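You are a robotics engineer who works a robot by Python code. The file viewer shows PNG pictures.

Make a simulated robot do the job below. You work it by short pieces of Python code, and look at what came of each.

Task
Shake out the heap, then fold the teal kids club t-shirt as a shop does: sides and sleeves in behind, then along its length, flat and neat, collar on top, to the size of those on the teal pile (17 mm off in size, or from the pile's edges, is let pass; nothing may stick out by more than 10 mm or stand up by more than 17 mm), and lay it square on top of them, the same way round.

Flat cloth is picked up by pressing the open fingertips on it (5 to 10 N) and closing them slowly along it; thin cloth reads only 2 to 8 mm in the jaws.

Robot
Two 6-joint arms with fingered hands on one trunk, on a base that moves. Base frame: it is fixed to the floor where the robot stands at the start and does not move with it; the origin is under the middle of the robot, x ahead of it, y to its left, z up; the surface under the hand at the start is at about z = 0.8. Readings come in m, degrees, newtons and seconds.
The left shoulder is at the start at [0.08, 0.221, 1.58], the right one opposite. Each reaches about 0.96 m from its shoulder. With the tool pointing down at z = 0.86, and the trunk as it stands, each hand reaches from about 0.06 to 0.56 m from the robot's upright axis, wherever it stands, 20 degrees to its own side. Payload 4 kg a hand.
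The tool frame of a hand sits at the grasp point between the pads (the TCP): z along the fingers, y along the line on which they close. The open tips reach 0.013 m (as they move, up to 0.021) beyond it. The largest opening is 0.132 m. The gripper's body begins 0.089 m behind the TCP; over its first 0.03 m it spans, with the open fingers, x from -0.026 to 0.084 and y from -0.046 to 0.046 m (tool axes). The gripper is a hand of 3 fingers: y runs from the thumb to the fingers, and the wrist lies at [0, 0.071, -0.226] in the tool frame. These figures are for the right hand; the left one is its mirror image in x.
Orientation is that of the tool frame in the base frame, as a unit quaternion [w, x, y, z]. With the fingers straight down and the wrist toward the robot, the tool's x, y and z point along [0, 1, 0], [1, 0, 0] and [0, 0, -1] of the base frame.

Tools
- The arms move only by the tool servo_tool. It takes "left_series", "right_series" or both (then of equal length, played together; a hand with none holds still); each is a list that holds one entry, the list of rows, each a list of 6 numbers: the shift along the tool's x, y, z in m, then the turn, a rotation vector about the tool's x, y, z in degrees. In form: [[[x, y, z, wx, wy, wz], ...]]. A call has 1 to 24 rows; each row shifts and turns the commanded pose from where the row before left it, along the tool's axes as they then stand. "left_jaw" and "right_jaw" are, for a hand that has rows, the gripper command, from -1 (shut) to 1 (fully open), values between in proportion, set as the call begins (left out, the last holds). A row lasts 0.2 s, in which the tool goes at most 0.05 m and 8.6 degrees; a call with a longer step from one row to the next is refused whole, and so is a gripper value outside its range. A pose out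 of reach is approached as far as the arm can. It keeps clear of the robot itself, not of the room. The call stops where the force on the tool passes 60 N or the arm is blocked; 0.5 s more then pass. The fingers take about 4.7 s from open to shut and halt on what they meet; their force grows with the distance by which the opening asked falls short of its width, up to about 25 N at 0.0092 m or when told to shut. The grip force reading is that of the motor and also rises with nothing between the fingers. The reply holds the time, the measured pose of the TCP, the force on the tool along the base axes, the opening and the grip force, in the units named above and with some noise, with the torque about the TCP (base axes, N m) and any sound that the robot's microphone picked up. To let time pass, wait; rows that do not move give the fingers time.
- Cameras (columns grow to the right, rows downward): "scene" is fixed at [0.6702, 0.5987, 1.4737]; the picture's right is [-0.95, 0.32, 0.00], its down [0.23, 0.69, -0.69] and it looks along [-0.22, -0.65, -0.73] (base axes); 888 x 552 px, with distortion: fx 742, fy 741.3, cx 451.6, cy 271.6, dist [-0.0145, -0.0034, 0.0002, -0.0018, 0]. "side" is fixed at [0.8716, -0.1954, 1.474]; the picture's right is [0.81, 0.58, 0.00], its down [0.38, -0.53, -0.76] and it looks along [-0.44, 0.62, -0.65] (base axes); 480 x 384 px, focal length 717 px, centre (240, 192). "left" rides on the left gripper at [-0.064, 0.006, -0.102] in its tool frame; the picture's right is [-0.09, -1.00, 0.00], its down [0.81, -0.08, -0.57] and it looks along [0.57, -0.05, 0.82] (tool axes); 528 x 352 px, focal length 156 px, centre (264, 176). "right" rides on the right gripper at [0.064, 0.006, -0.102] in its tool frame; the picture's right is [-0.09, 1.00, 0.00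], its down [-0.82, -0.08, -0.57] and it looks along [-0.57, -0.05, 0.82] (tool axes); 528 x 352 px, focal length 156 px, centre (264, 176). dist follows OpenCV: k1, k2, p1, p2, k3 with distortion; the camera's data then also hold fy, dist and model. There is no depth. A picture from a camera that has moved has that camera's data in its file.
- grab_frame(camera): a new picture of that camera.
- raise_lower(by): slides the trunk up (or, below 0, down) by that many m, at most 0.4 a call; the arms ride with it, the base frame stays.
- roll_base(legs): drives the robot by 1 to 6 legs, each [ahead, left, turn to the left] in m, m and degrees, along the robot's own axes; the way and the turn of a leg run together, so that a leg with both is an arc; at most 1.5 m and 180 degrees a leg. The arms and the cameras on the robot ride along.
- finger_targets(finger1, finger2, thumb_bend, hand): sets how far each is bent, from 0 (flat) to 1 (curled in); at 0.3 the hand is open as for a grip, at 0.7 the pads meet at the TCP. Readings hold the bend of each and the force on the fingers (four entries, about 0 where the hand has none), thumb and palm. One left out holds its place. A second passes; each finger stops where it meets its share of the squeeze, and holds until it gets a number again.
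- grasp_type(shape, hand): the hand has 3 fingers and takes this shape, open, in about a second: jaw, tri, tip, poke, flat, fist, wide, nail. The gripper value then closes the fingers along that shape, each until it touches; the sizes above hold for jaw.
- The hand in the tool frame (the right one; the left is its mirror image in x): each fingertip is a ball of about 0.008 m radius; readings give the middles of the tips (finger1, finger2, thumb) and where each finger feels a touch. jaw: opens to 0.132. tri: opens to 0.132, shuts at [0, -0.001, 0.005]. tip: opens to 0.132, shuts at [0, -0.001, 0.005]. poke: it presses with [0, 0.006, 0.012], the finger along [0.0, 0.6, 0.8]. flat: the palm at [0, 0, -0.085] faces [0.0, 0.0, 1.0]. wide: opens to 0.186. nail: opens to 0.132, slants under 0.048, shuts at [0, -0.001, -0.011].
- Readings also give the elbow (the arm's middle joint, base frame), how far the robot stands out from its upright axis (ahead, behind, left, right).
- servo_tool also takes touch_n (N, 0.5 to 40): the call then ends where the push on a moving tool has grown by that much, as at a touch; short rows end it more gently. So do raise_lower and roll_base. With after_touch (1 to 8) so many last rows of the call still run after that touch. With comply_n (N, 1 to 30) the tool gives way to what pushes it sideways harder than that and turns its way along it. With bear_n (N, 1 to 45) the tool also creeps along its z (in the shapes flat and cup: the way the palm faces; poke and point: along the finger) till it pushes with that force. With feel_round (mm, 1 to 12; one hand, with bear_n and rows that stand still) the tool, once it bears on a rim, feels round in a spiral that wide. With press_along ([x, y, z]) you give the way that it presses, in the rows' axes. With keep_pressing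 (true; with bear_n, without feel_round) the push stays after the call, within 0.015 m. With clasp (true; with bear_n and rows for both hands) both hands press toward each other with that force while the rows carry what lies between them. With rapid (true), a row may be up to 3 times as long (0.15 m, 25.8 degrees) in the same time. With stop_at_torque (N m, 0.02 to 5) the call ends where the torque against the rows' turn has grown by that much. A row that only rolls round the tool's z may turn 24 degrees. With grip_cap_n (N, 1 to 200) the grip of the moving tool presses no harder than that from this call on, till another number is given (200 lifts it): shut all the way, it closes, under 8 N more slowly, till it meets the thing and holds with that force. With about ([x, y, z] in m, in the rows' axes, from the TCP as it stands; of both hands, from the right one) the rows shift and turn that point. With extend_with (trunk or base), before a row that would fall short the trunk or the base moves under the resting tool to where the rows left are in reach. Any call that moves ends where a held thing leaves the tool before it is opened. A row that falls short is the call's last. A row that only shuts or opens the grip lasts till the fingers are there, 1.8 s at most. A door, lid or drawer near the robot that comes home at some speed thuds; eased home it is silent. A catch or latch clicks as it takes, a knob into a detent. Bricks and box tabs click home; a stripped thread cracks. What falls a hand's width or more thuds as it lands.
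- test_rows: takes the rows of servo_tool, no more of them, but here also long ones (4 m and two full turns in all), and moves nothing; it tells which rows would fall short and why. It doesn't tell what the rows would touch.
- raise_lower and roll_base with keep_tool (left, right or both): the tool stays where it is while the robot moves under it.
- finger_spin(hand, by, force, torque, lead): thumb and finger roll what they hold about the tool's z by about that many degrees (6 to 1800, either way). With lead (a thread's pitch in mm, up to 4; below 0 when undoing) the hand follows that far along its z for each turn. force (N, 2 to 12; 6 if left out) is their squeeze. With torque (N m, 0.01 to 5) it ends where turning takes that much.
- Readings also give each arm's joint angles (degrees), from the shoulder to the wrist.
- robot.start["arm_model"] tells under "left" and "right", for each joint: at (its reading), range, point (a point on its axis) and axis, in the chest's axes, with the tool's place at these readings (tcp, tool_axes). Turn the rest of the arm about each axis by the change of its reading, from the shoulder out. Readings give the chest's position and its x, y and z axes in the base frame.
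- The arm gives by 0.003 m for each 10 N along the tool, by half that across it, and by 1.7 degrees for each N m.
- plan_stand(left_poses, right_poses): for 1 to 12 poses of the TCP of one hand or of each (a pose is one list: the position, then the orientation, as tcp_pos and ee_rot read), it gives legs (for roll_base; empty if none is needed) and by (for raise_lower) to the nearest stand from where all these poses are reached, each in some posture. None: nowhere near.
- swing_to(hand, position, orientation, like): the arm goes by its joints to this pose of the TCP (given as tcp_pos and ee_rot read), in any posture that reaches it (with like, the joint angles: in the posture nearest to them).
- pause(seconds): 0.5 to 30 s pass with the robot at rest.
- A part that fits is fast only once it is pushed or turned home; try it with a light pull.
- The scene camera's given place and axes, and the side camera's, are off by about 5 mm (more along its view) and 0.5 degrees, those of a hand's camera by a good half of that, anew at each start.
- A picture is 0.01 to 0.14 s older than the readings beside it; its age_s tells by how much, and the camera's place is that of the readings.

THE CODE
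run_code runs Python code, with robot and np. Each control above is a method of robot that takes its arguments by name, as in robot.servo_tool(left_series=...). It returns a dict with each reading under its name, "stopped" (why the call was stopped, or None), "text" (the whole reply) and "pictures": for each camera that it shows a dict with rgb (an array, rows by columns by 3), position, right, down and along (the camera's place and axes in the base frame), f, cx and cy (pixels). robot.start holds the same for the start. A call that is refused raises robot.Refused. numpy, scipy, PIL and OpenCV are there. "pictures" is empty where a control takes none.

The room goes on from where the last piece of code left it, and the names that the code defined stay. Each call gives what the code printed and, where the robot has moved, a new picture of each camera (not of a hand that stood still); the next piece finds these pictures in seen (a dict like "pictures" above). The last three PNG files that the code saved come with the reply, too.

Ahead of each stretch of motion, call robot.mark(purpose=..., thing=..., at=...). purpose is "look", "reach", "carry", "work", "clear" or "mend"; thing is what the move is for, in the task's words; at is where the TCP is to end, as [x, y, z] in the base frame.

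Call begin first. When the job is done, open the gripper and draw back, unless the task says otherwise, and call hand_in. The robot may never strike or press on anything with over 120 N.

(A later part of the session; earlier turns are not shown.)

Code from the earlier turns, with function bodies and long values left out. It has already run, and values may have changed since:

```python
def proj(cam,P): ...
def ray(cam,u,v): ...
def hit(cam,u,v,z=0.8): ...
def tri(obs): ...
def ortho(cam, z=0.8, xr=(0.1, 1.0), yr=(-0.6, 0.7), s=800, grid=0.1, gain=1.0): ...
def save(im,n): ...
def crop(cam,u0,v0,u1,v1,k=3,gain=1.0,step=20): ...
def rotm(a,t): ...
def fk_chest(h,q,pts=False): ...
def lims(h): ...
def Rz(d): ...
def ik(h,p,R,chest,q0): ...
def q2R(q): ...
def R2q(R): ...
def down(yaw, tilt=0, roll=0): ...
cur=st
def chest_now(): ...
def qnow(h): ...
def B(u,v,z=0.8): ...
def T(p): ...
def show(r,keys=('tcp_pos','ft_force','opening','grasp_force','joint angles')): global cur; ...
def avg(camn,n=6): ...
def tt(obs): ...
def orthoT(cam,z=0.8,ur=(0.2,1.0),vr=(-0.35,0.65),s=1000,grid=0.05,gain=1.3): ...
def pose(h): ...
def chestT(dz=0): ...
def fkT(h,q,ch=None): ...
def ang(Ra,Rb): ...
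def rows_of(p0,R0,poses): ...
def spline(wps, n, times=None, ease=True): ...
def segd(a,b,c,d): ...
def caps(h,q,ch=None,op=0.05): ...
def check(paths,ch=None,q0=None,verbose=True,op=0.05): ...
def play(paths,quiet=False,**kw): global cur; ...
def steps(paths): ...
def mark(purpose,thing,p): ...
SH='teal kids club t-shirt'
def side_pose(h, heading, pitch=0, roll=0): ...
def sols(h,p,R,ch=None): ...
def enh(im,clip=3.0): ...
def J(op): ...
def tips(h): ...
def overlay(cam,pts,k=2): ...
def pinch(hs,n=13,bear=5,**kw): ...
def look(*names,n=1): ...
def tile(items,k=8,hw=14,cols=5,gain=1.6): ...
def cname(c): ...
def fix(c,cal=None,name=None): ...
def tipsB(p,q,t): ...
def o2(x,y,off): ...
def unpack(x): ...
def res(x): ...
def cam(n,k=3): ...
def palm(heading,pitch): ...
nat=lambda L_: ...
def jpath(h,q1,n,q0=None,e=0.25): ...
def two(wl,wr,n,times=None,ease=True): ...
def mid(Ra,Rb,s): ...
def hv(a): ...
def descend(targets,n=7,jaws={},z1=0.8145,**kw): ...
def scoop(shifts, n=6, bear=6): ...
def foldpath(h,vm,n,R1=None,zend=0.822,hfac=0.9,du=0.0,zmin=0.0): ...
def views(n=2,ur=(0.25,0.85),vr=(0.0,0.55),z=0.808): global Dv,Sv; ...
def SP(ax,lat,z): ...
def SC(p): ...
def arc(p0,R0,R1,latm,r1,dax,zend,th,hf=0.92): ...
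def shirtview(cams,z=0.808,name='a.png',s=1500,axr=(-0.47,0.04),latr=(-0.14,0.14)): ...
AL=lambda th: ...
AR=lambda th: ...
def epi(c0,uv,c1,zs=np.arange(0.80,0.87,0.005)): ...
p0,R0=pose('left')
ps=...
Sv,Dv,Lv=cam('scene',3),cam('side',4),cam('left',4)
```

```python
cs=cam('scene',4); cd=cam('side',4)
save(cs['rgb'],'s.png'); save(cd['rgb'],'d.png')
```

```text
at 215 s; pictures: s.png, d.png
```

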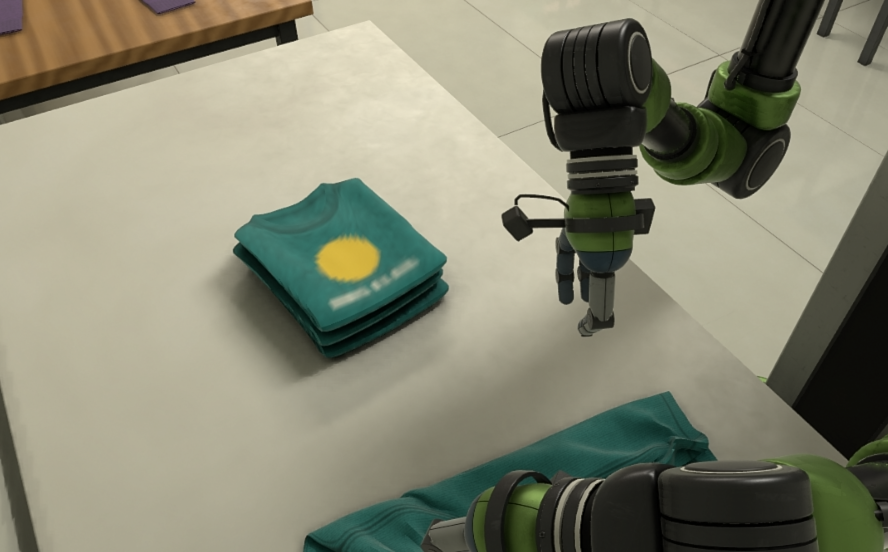

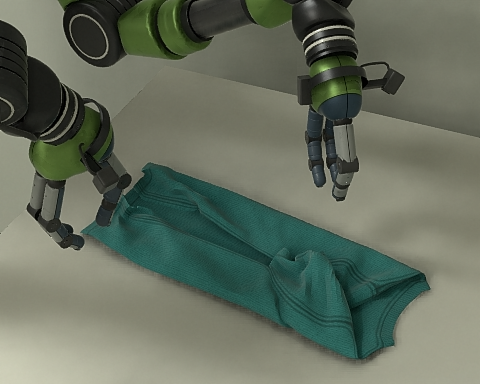

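```python
cd=cam('side',8); cl=cam('left',4); cr=cam('right',4)
save(crop(cd,70,140,450,380,3,1.7),'d.png')
shirtview([cd,cs,cl],0.812,'a.png')
save(np.vstack([crop(cl,0,0,528,352,2,1.3,50),crop(cr,0,0,528,352,2,1.3,50)]),'h.png')
```

```text
at 215 s; pictures: d.png, a.png, h.png
```

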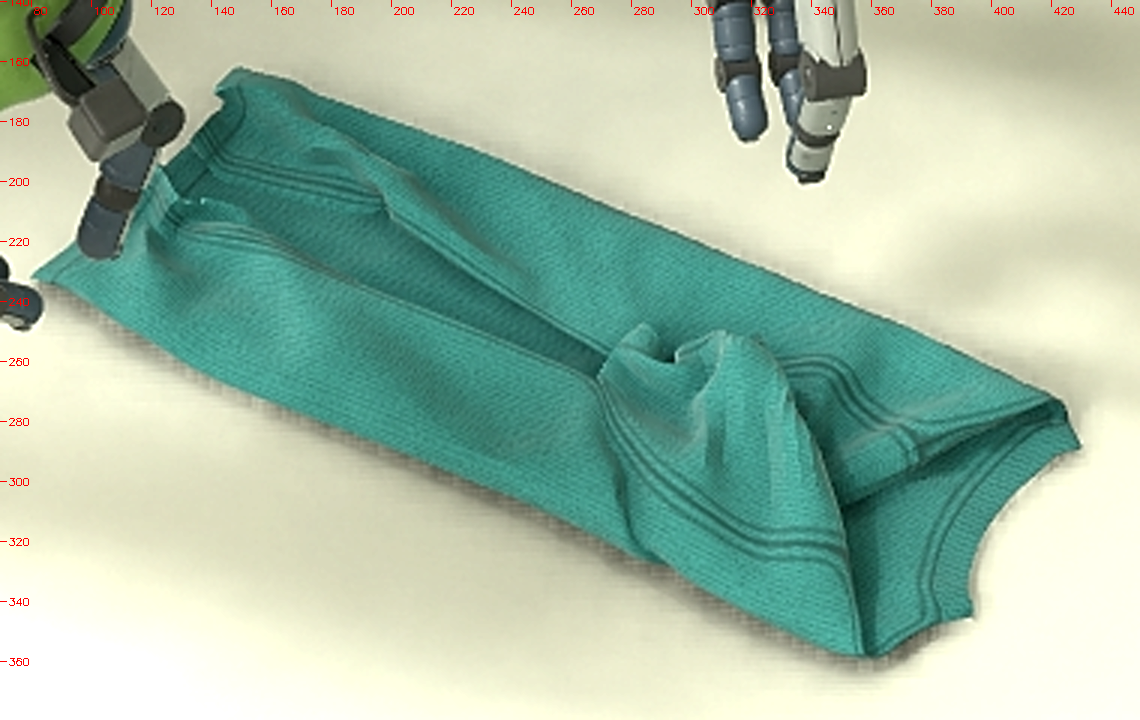

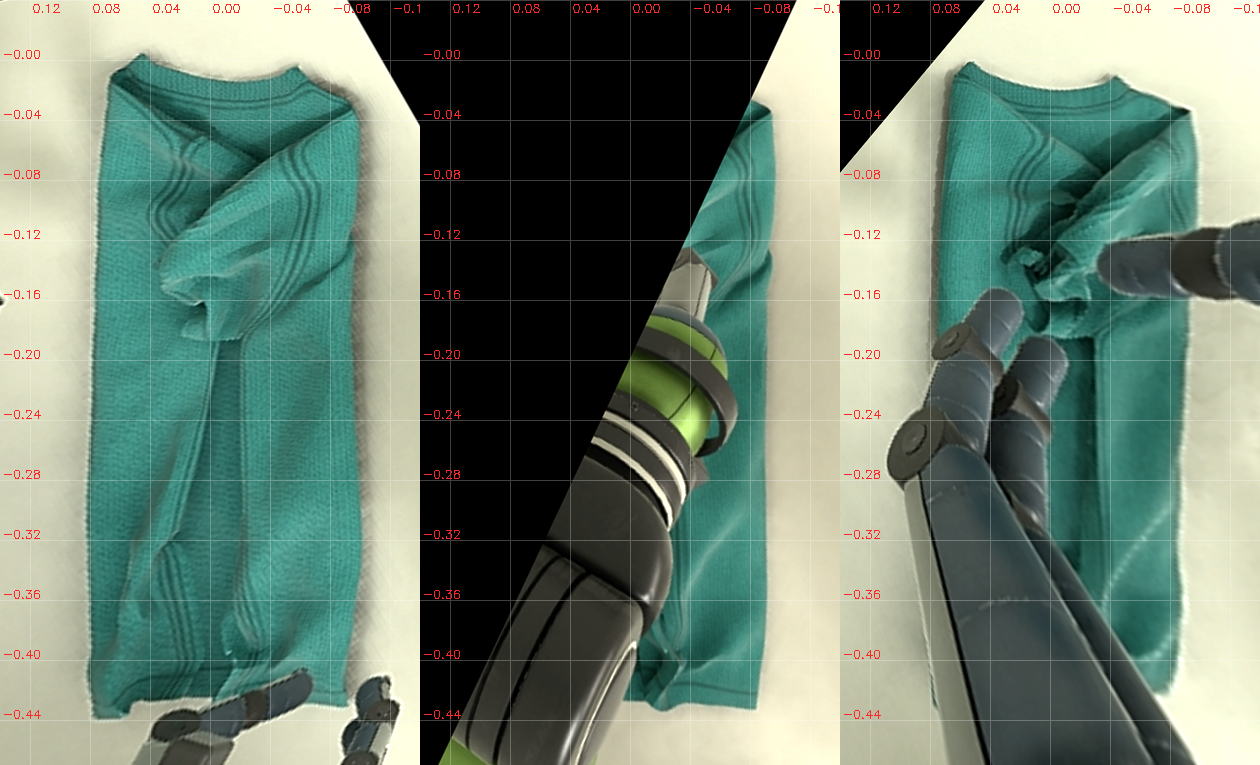

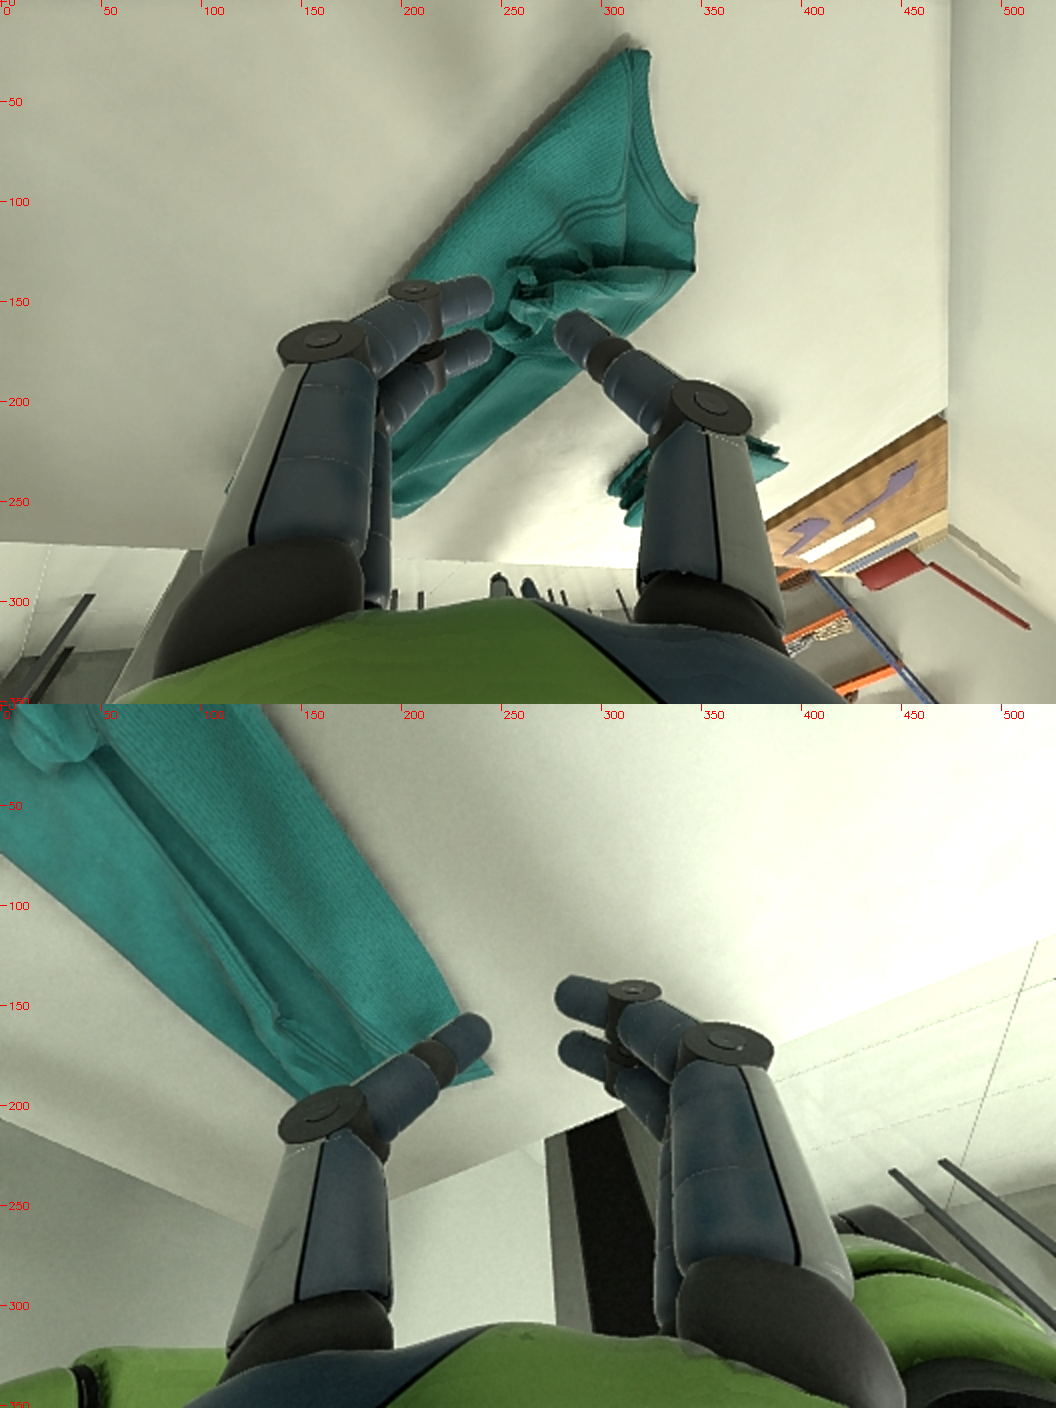

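```python
shirtview([cd,cl],0.825,'a.png',3000,(-0.23,-0.02),(-0.105,0.105))
shirtview([cd,cl],0.837,'b.png',3000,(-0.23,-0.02),(-0.105,0.105))
save(np.hstack([crop(cl,230,100,330,190,6,1.6,10),crop(cd,260,235,360,325,6,1.8,10)]),'h.png')
print(cur['left_fingertips'], cur['left_opening'] if 'left_opening' in cur else list(cur.keys()))
```

```text
[[-0.012, 0.0195, 0.0042], [0.0118, 0.0199, 0.0045], [0.001, -0.0212, 0.0042]] 0.0243
at 215 s; pictures: a.png, b.png, h.png
```

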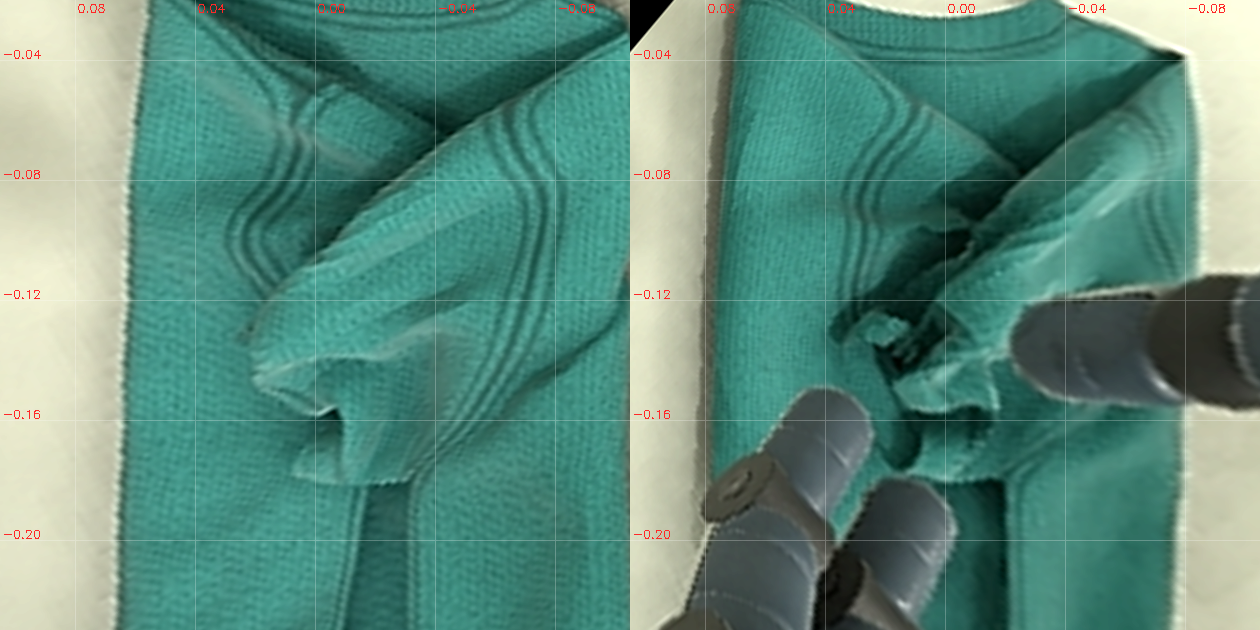

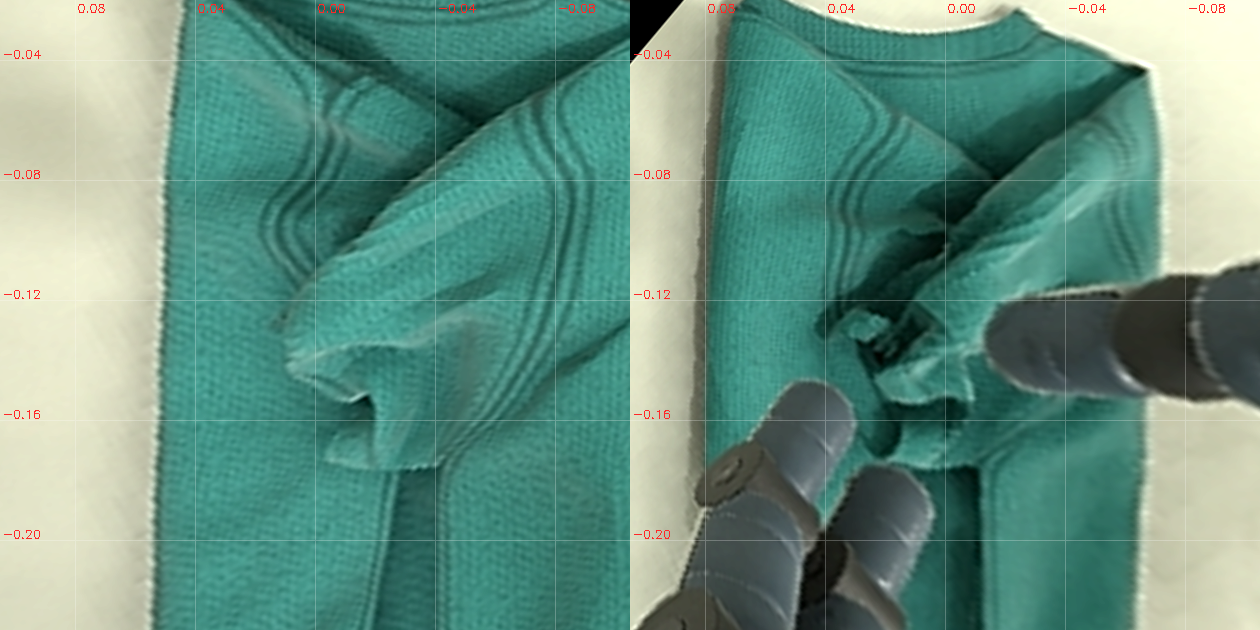

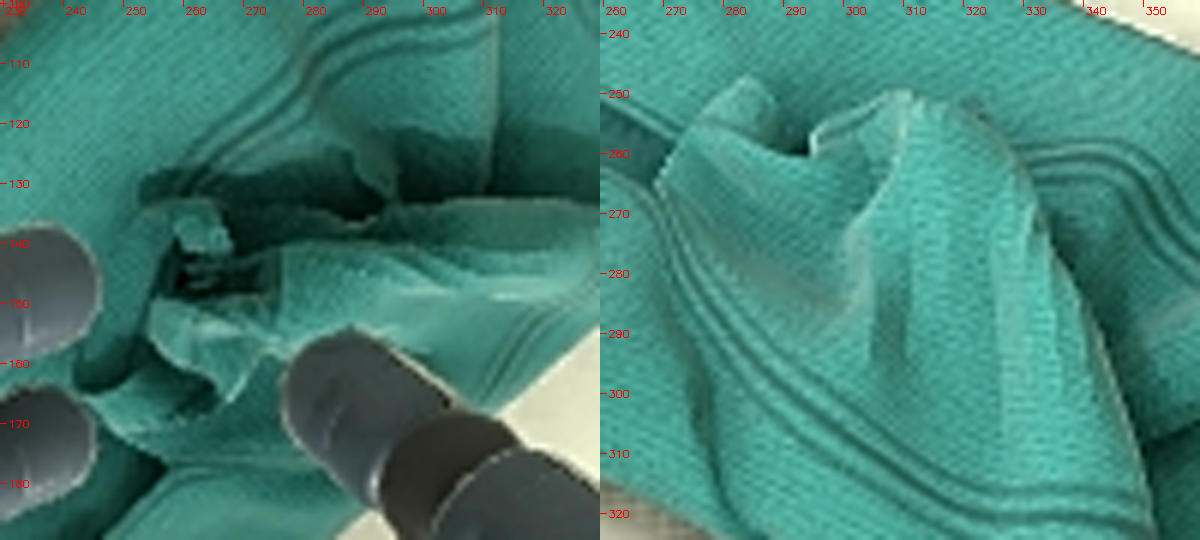

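```python
p,R=pose('left')
def toolray(c,px,xplane):
    o=R.T@(T(c['position'])-p)
    d=T(np.array(c['along'])+np.array(c['right'])*(px[0]-c['cx'])/c['f']+np.array(c['down'])*(px[1]-c['cy'])/c['f']); d=R.T@d
    return (o+d*(xplane-o[0])/d[0]).round(4)
print('f knuckle2',toolray(cl,(207.5,146),-0.021),'tip',toolray(cl,(236,149),-0.012),'f knuckle1',toolray(cl,(160,170),-0.023))
print('thumb k2',toolray(cl,(305,177),-0.009),'k1',toolray(cl,(356,202),-0.012), 'tip',toolray(cl,(290,166),0.0))
print(qnow('left'),qnow('right'))
print({k:v for k,v in cur.items() if 'finger' in k or 'bend' in k})
```

```text
f knuckle2 [-0.021   0.0321 -0.0162] tip [-0.012   0.018   0.0017] f knuckle1 [-0.023   0.0424 -0.0471]
thumb k2 [-0.009  -0.0282 -0.0234] k1 [-0.012  -0.0479 -0.0465] tip [ 0.     -0.0243  0.004 ]
[ -6.2  23.5  96.   39.1 -78.9 137.8] [  -7.2   -0.5  133.7   34.  -106.1  140.6]
{'left_bend': [0.63, 0.63, 0.63], 'left_finger forces': [0.1, 0.0, 0.0, 0.0, 0.0, 0.0], 'left_fingertips': [[-0.012, 0.0195, 0.0042], [0.0118, 0.0199, 0.0045], [0.001, -0.0212, 0.0042]], 'right_bend': [0.63, 0.63, 0.62], 'right_finger forces': [0.0, 0.0, 0.0, 0.1, 0.0, 0.0], 'right_fingertips': [[0.0125, 0.0204, 0.0058], [-0.0114, 0.0204, 0.0048], [-0.0005, -0.0205, 0.0034]]}
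at 215 s; pictures: none, as the robot has not moved
```

```python
tgt=SP(-0.137,-0.016,0.826); Rp=down(125)
mark('work',SH,tgt)
p0,R0=pose('left')
ps=spline([(p0,R0),(tgt+[0,0.01,0.06],Rp),(tgt+[0,0,0.022],Rp)],6,times=[0,2,3])
check({'left':ps+[(tgt,Rp)]})
r=play({'left':ps},left_jaw=J(0.016),quiet=True)
ps=[(tgt+[0,0,d],Rp) for d in (0.017,0.012,0.008,0.004,0.001,-0.002,-0.005,-0.008)]
r=play({'left':ps},touch_n=7)
print(r['left_finger forces'])
save(crop(cam('side',2),200,180,450,380,3,1.7),'d.png')
```

```text
left maxerr 0.0000 at 2 qmin [-18.  25.  76.  24. -81. 139.] qmax [ -8.  31.  94.  36. -73. 144.] maxdq 4.7 end [-18.  29.  76.  24. -73. 142.]
arm gap [0.123 6.    1.    6.   ]
  err left [-0.0001  0.0006 -0.0003] 0.6
t 219.4 stopped stopped in row 8 (left hand): the force on the tool changed by as much as was asked; the commanded pose now lies on the row's line, as far along as the tool got
  left uvz [0.6479 0.2152 0.8233] {'ft_force': [0.6, -0.5, 4.5], 'opening': 0.0158, 'grasp_force': 0.1, 'joint angles': [-17.7, 28.3, 0.0, 76.6, 24.4, -72.8, 141.6]}
  right uvz [0.4197 0.0996 0.9148] {'ft_force': [0.4, 0.2, 0.1], 'opening': 0.0251, 'grasp_force': 0.1, 'joint angles': [-7.2, -0.5, 0.0, 133.7, 34.0, -106.1, 140.6]}
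  err left [0.0003 0.0003 0.0053] 0.1
[0.1, 0.0, 0.1, 0.0, 0.0, 0.0]
at 219 s; pictures: scene, left, side, d.png
```

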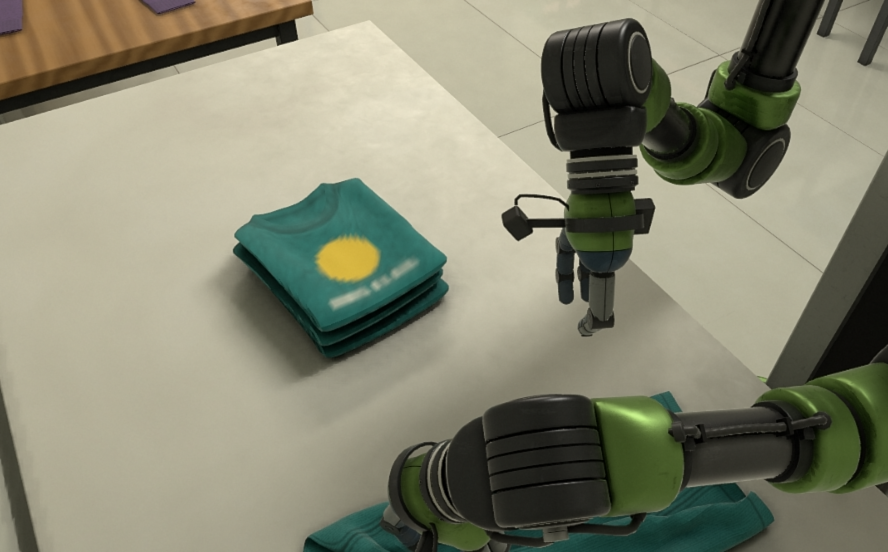

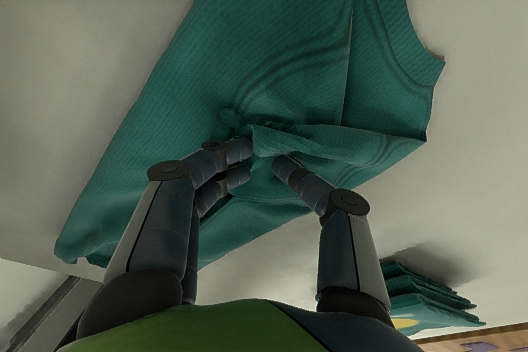

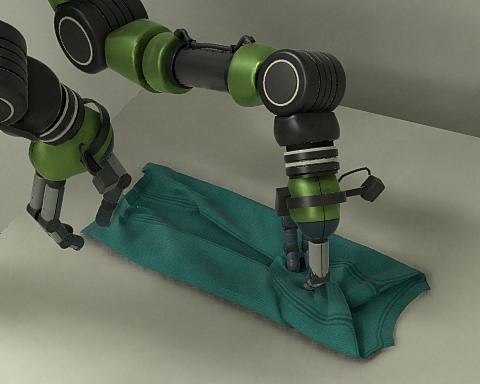

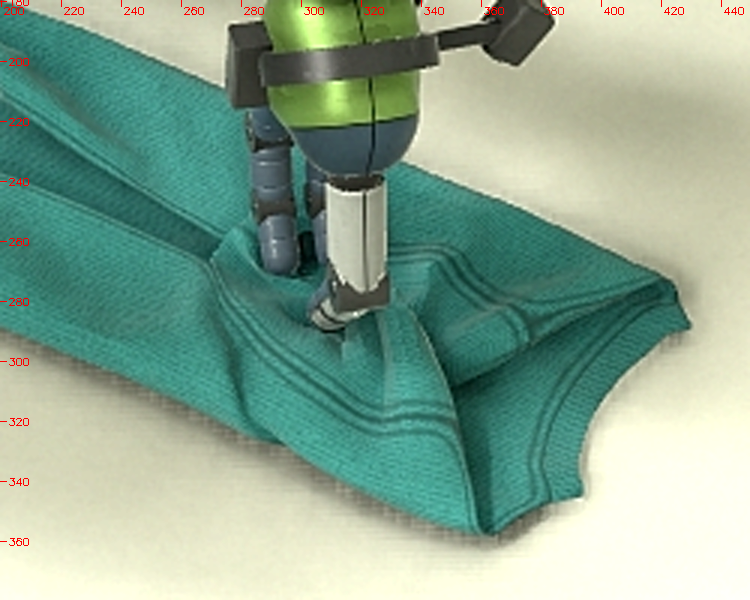

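```python
p0,R0=pose('left'); e=SP(-0.08,0.045,0.895)
mark('reach',SH,e)
ps=spline([(p0,R0),(p0+[0,0,0.03],R0),(e,down(135))],6,times=[0,1.2,3])
r=play({'left':ps},left_jaw=J(0.025))
cd2=cam('side',6); cl2=cam('left',4)
save(np.hstack([crop(cd,230,210,400,370,4,1.8),crop(cd2,230,210,400,370,4,1.8)]),'d.png')
shirtview([cd2,cl2],0.825,'a.png',3000,(-0.23,0.02),(-0.105,0.105))
```

```text
t 221.1 stopped None
  left uvz [0.7106 0.2693 0.8931] {'ft_force': [0.5, -0.3, -0.6], 'opening': 0.0258, 'grasp_force': 0.1, 'joint angles': [-11.9, 37.4, 0.0, 73.1, 21.7, -76.6, 147.9]}
  right uvz [0.4199 0.0998 0.9148] {'ft_force': [0.4, 0.2, -0.1], 'opening': 0.0251, 'grasp_force': 0.1, 'joint angles': [-7.2, -0.6, 0.0, 133.8, 34.0, -106.1, 140.6]}
  err left [-0.0001 -0.0003 -0.0019] 0.3
at 221 s; pictures: scene, left, side, d.png, a.png
```

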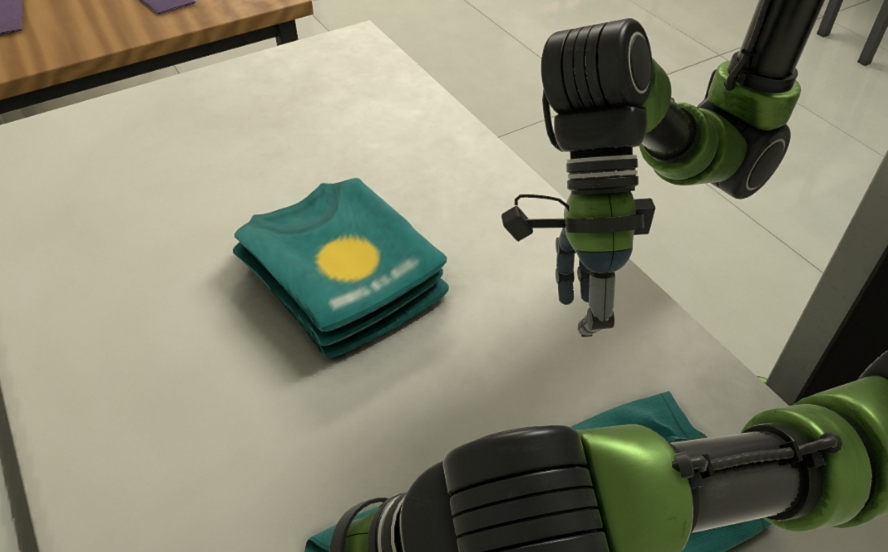

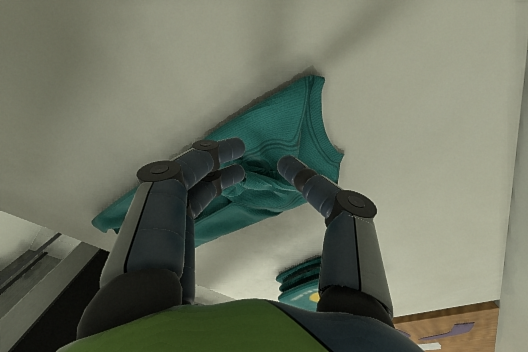

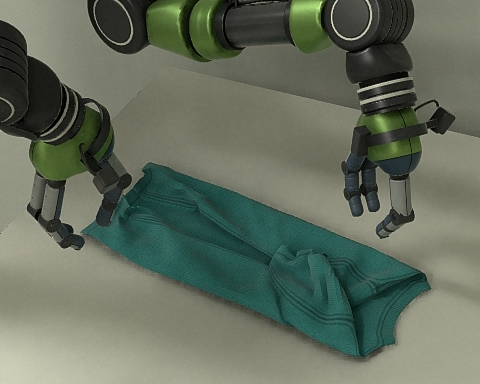

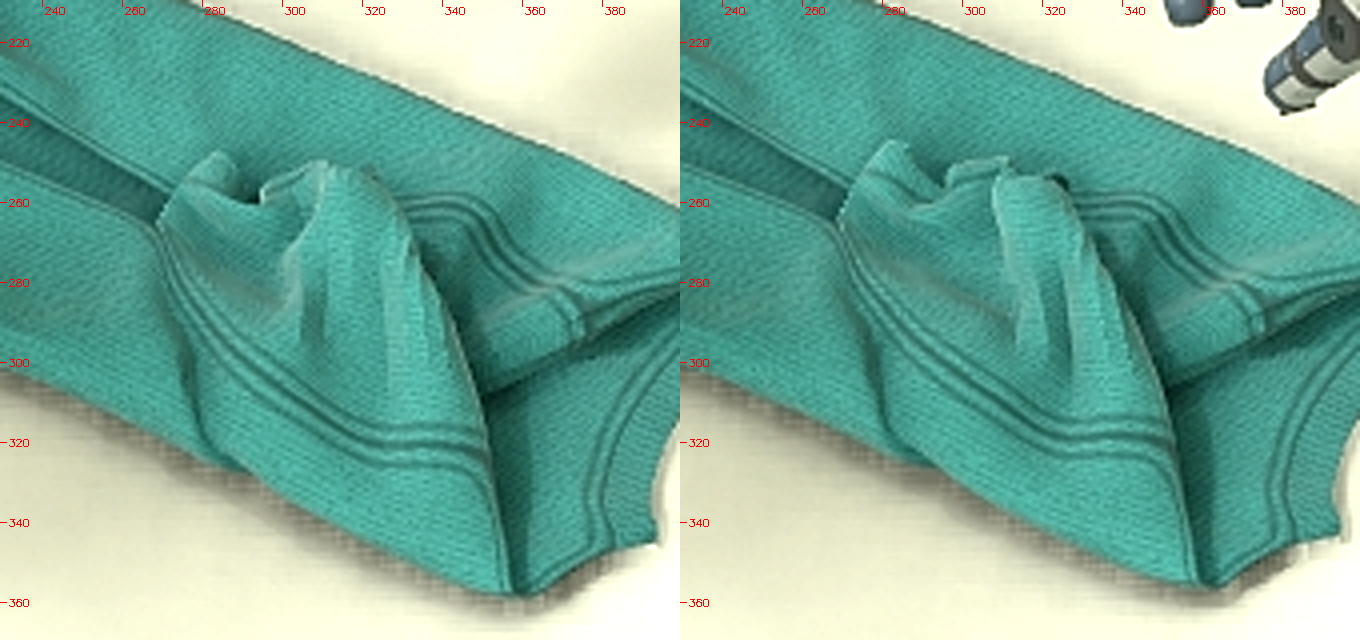

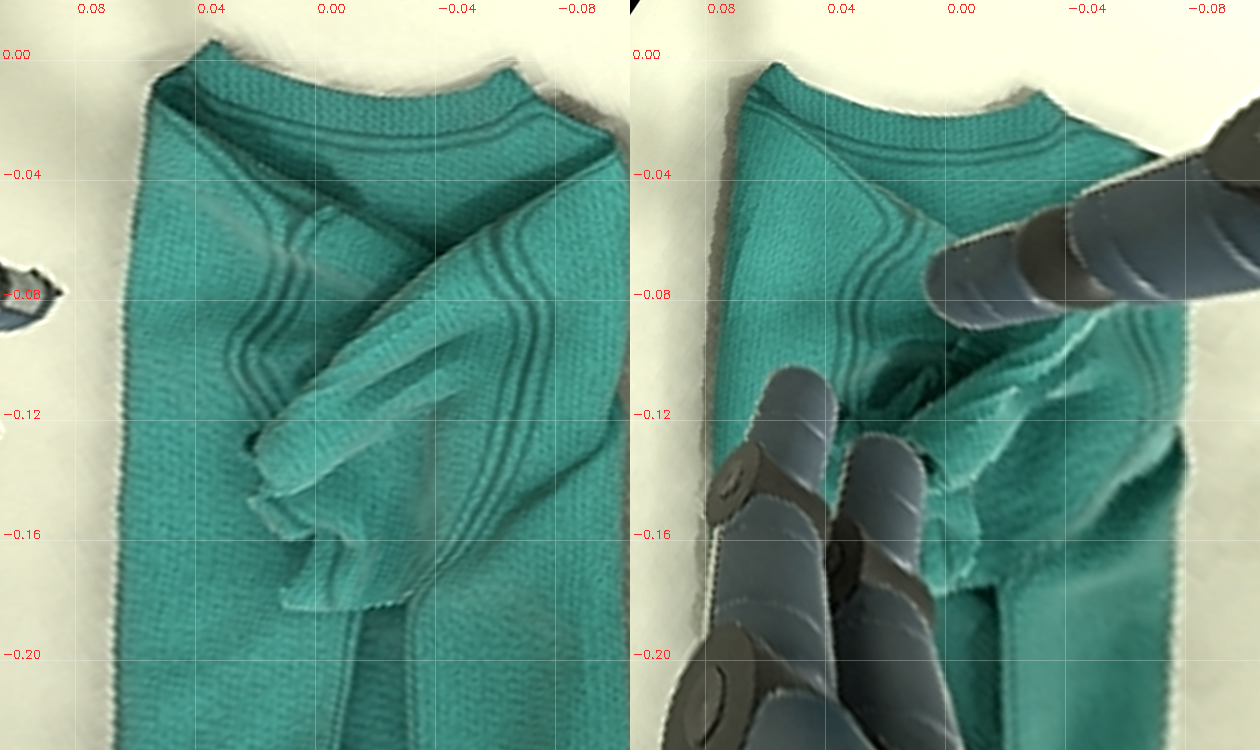

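```python
tgt=SP(-0.116,-0.017,0.826); Rp=down(-144)
pl,Rl=pose('left'); pr,Rr=pose('right')
eL=SP(-0.03,0.10,0.885)
paths=two([(pl,Rl),((pl+eL)/2+[0,0,0.005],down(140)),(eL,down(145))],[(pr,Rr),(SP(-0.16,-0.04,0.90),down(-138)),(tgt+[0,0,0.022],Rp)],10,times=[0,2,3])
steps(paths); Q=check({'left':paths['left']+[paths['left'][-1]],'right':paths['right']+[(tgt,Rp)]},op=0.02)
for yl in (140,150,155,160,165):
    print(yl,[ (np.round(q),round(e,4)) for q,e in [ik('left',SP(-0.015,0.06,0.815),down(yl),chestT(),Q['left'][-1])]])
for yr in (-140,-150,-160,-170,-180):
    print(yr,[ (np.round(q),round(e,4)) for q,e in [ik('right',SP(-0.035,-0.085,0.815),down(yr),chestT(),Q['right'][-1])]])
```

```text
left 10 max step 0.0114 1.55
right 10 max step 0.0419 4.57
left maxerr 0.0000 at 1 qmin [-12.  38.  57.  19. -76. 148.] qmax [ -7.  45.  71.  22. -67. 150.] maxdq 2.5 end [ -7.  45.  57.  19. -67. 150.]
right maxerr 0.0000 at 5 qmin [ -18.    4.   75.   12. -104.  143.] qmax [ -9.  30. 129.  32. -66. 162.] maxdq 7.5 end [-18.  30.  75.  12. -66. 161.]
arm gap [0.05 7.   3.   6.  ]
140 [(array([-10.,  52.,  33.,  24., -51., 140.]), np.float64(0.0))]
150 [(array([-11.,  50.,  37.,  16., -49., 154.]), np.float64(0.0))]
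155 [(array([-12.,  49.,  38.,  12., -49., 162.]), np.float64(0.0))]
160 [(array([-12.,  49.,  38.,   7., -48., 169.]), np.float64(0.0))]
165 [(array([-12.,  49.,  38.,   6., -47., 172.]), np.float64(0.0098))]
-140 [(array([ -9.,  40.,  55.,  22., -61., 144.]), np.float64(0.0))]
-150 [(array([-10.,  39.,  57.,  15., -59., 156.]), np.float64(0.0))]
-160 [(array([-11.,  38.,  58.,   7., -57., 169.]), np.float64(0.0))]
-170 [(array([-10.,  38.,  58.,   7., -56., 172.]), np.float64(0.0262))]
-180 [(array([ -8.,  38.,  57.,   9., -55., 172.]), np.float64(0.0586))]
at 221 s; pictures: none, as the robot has not moved
```

```python
mark('work',SH,tgt)
r=play(paths,right_jaw=J(0.004),quiet=True)
ps=[(tgt+[0,0,d],Rp) for d in (0.017,0.012,0.008,0.004,0.001,-0.002,-0.005,-0.008)]
r=play({'right':ps},touch_n=7)
cd3=cam('side',3); cl3=cam('left',4); cr3=cam('right',3)
save(crop(cd3,200,180,450,380,3,1.7),'d.png')
shirtview([cd3,cl3,cr3],0.808,'a.png',2200,(-0.2,0.04),(-0.12,0.11))
```

```text
err left [-0.0002  0.0011 -0.0003] 0.3
  err right [ 0.0001  0.     -0.0007] 0.2
t 225.6 stopped None
  left uvz [0.7657 0.32   0.8849] {'ft_force': [0.8, -0.3, -0.9], 'opening': 0.0258, 'grasp_force': 0.1, 'joint angles': [-7.4, 44.1, 0.0, 59.7, 19.1, -68.0, 150.3]}
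  right uvz [0.6687 0.2114 0.8213] {'ft_force': [0.2, 0.1, 4.8], 'opening': 0.0038, 'grasp_force': 0.2, 'joint angles': [-18.0, 28.5, 0.0, 76.1, 11.9, -65.9, 161.4]}
  err right [ 0.0003 -0.0004  0.0033] 0.5
at 226 s; pictures: scene, right, left, side, d.png, a.png
```

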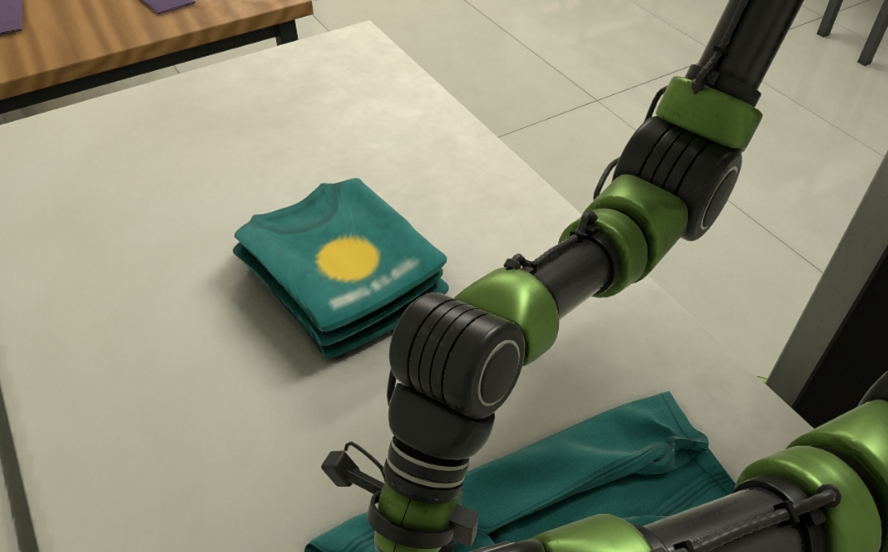

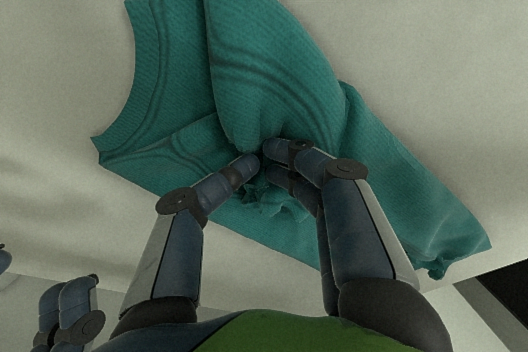

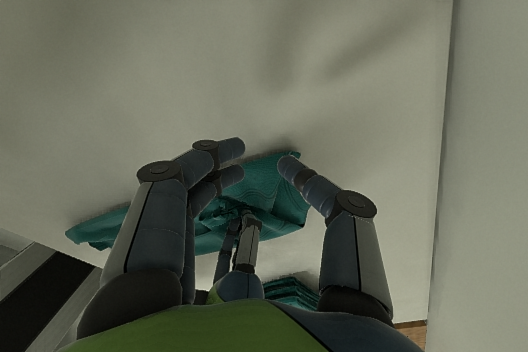

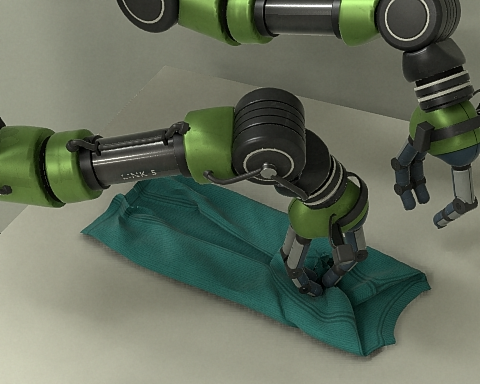

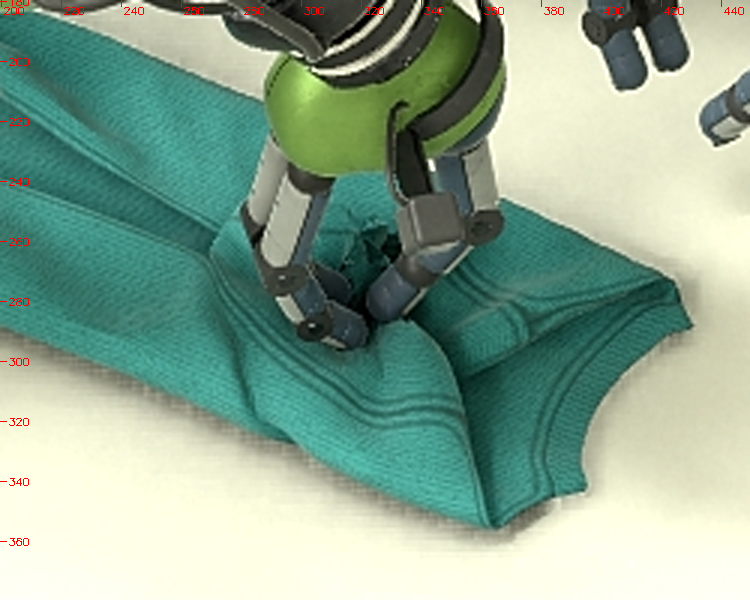

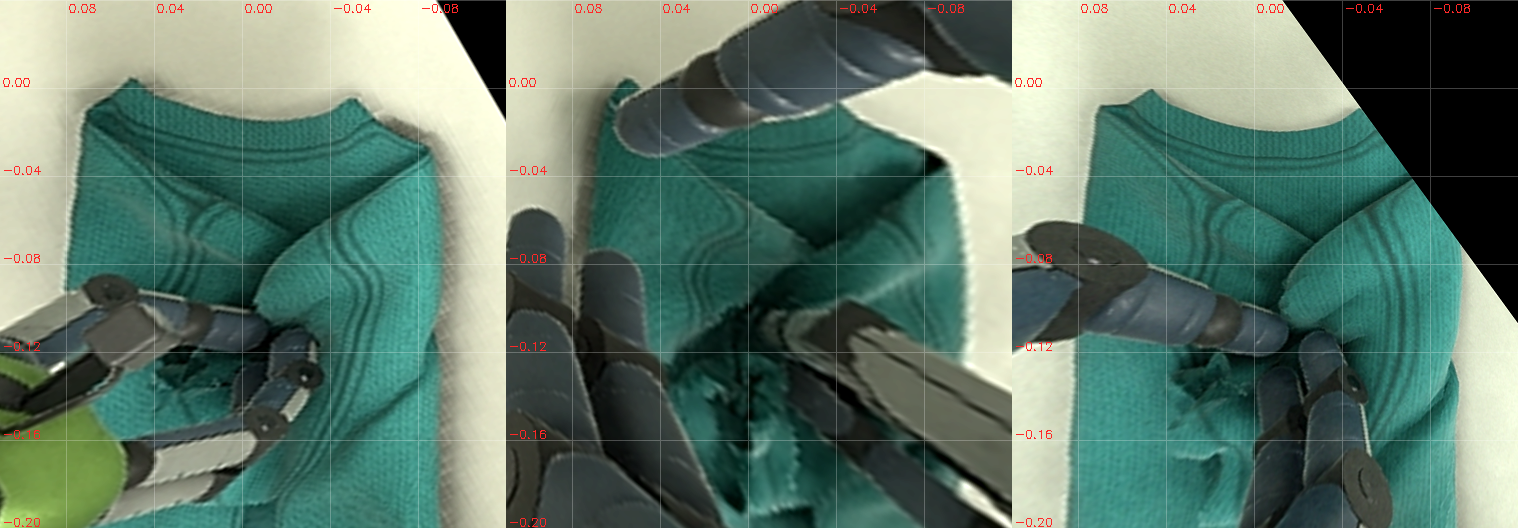

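```python
print(tt([(cd3,(320,258)),(cr3,(252,194))]))
tgt2=SP(-0.131,0.013,0.826); p0,R0=pose('right')
mark('work',SH,tgt2)
ps=spline([(p0,R0),(p0+[0,0.004,0.036],Rp),(tgt2+[0,0,0.036],Rp)],5,times=[0,2,3.4],ease=False)
check({'right':ps+[(tgt2,Rp)]},op=0.02)
r=play({'right':ps})
cd3=cam('side',3); cl3=cam('left',4); cr3=cam('right',3)
save(np.hstack([crop(cd3,240,200,400,360,4,1.7),crop(cr3,190,110,350,270,4,1.7)]),'d.png')
shirtview([cd3,cl3,cr3],0.825,'a.png',2200,(-0.2,0.04),(-0.12,0.11))
```

```text
Traceback (most recent call last):
  File "code105", line 1, in <module>
    print(tt([(cd3,(320,258)),(cr3,(252,194))]))
          ~~^^^^^^^^^^^^^^^^^^^^^^^^^^^^^^^^^^^
  File "code9", line 4, in tt
    P,e=tri(obs); return np.round(T(P),4),e
        ~~~^^^^^
  File "code2", line 27, in tri
    for cam,u,v in obs:
        ^^^^^^^
ValueError: not enough values to unpack (expected 3, got 2)
at 226 s; pictures: none, as the robot has not moved
```

```python
print(tt([(cd3,320,258),(cr3,252,194)]))
tgt2=SP(-0.131,0.011,0.826); p0,R0=pose('right')
mark('work',SH,tgt2)
ps=spline([(p0,R0),(p0+[0,0.004,0.036],Rp),(tgt2+[0,0,0.038],Rp)],5,times=[0,2,3.4],ease=False)
check({'right':ps+[(tgt2,Rp)]},op=0.02)
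r=play({'right':ps})
cd3=cam('side',3); cl3=cam('left',4); cr3=cam('right',3)
save(np.hstack([crop(cd3,240,200,400,360,4,1.7),crop(cr3,190,110,350,270,4,1.7)]),'d.png')
shirtview([cd3,cl3,cr3],0.825,'a.png',2200,(-0.2,0.04),(-0.12,0.11))
```

```text
(array([0.6597, 0.2402, 0.8251]), [array([0.8, 2. ]), array([0.8, 3.1])])
right maxerr 0.0000 at 2 qmin [-21.  29.  75.  10. -71. 162.] qmax [-18.  31.  80.  12. -66. 166.] maxdq 5.6 end [-21.  29.  75.  10. -66. 165.]
arm gap [0.039 4.    3.    3.   ]
t 227.3 stopped None
  left uvz [0.766  0.3199 0.8846] {'ft_force': [0.8, -0.3, -0.8], 'opening': 0.0258, 'grasp_force': 0.0, 'joint angles': [-7.4, 44.1, 0.0, 59.7, 19.1, -68.0, 150.3]}
  right uvz [0.6562 0.2408 0.8614] {'ft_force': [0.3, -0.1, 0.9], 'opening': 0.0042, 'grasp_force': 0.1, 'joint angles': [-21.1, 29.7, 0.0, 81.0, 10.0, -71.7, 165.4]}
  err right [-0.0002 -0.0004 -0.0026] 0.3
at 227 s; pictures: scene, right, side, d.png, a.png
```

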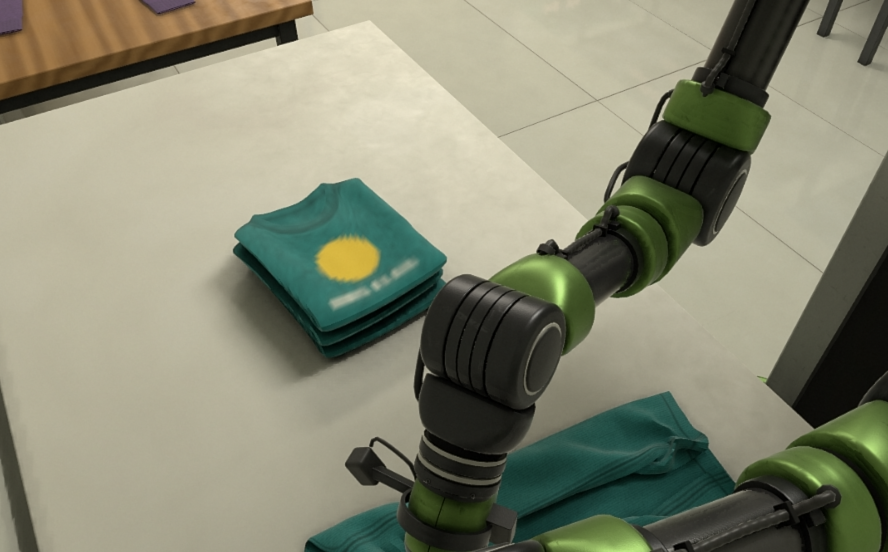

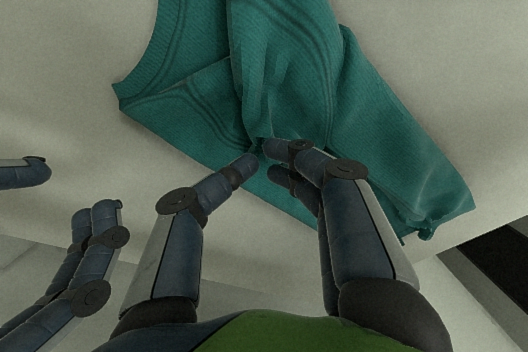

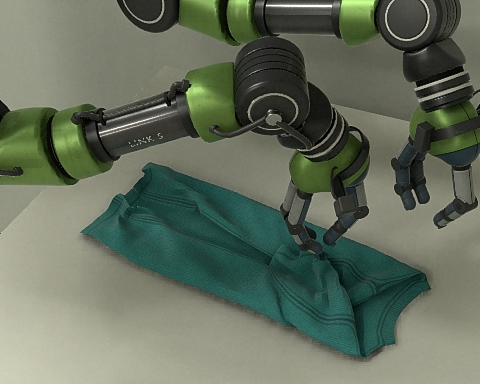

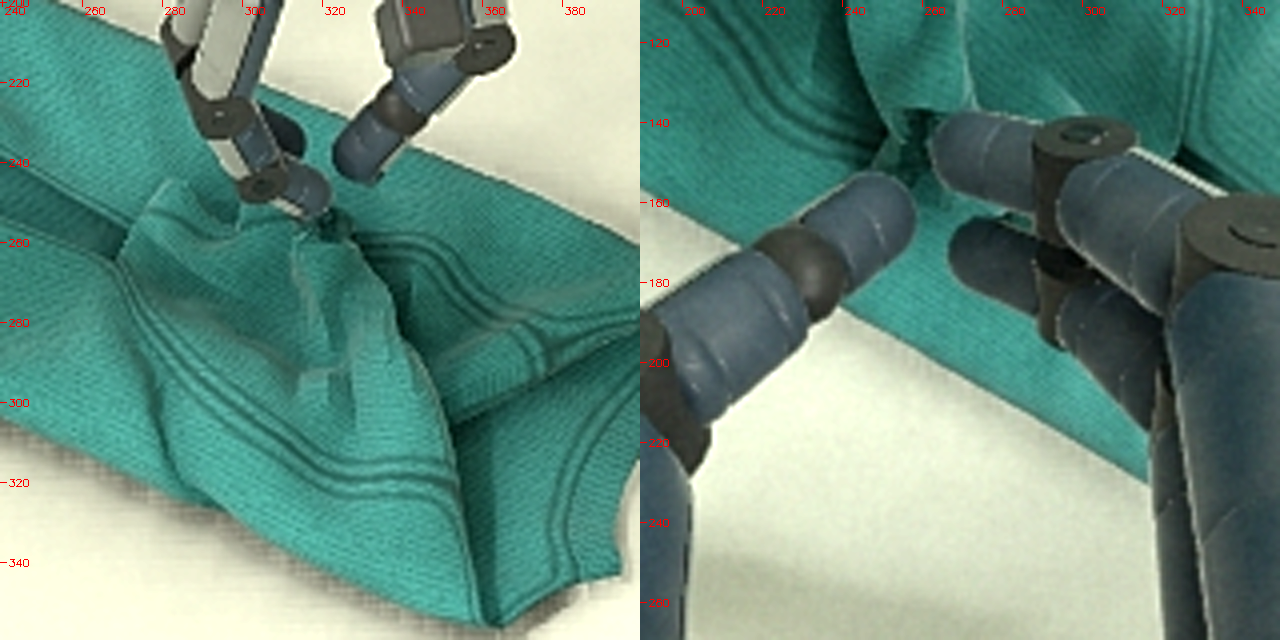

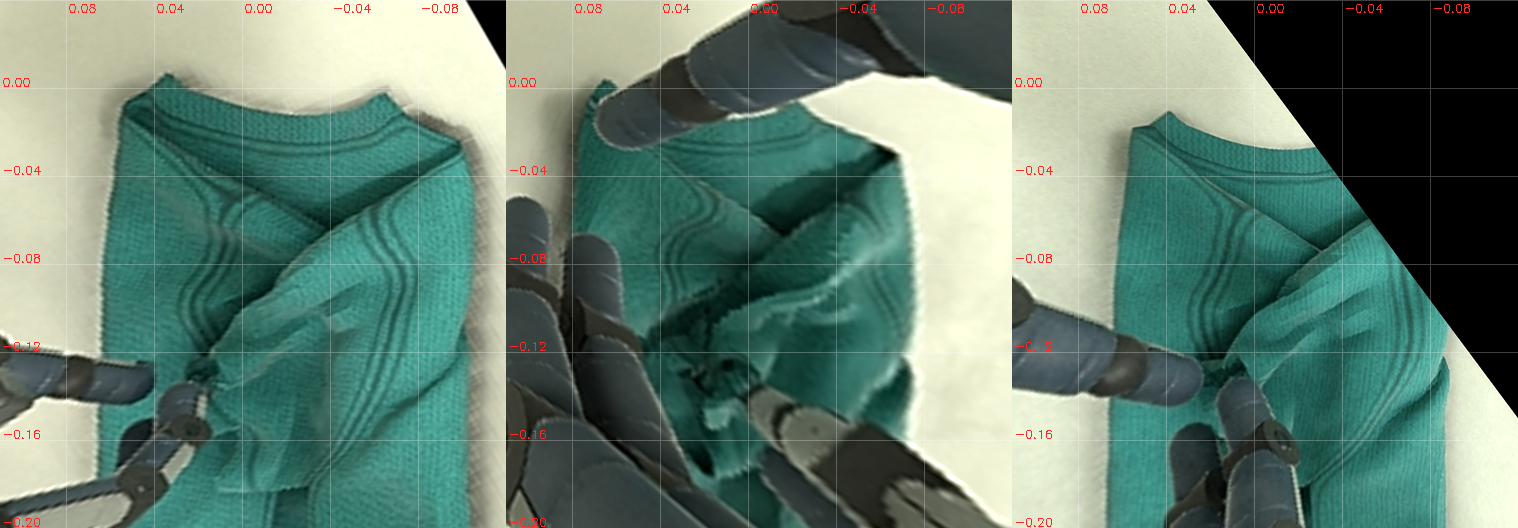

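```python
for a,b in [((320,296),(266,88)),((313,263),(270,133)),((288,262),(303,131)),((268,264),(325,146))]:
    print(SC(tt([(cd3,*a),(cr3,*b)])[0]).round(4),tt([(cd3,*a),(cr3,*b)])[1])
save(np.hstack([crop(cd3,250,220,380,350,5,1.7,10),crop(cr3,210,30,340,160,5,1.7,10)]),'d.png')
```

```text
[-0.1083 -0.0285  0.8068] [array([0.5, 0.1]), array([0.7, 0.3])]
[-0.1302 -0.0054  0.8321] [array([0.9, 0.4]), array([1.2, 0.7])]
[-0.1536 -0.0235  0.8351] [array([2.5, 2. ]), array([3.4, 3.3])]
[-0.1839 -0.0241  0.8195] [array([0., 0.]), array([0., 0.])]
at 227 s; pictures: d.png
```

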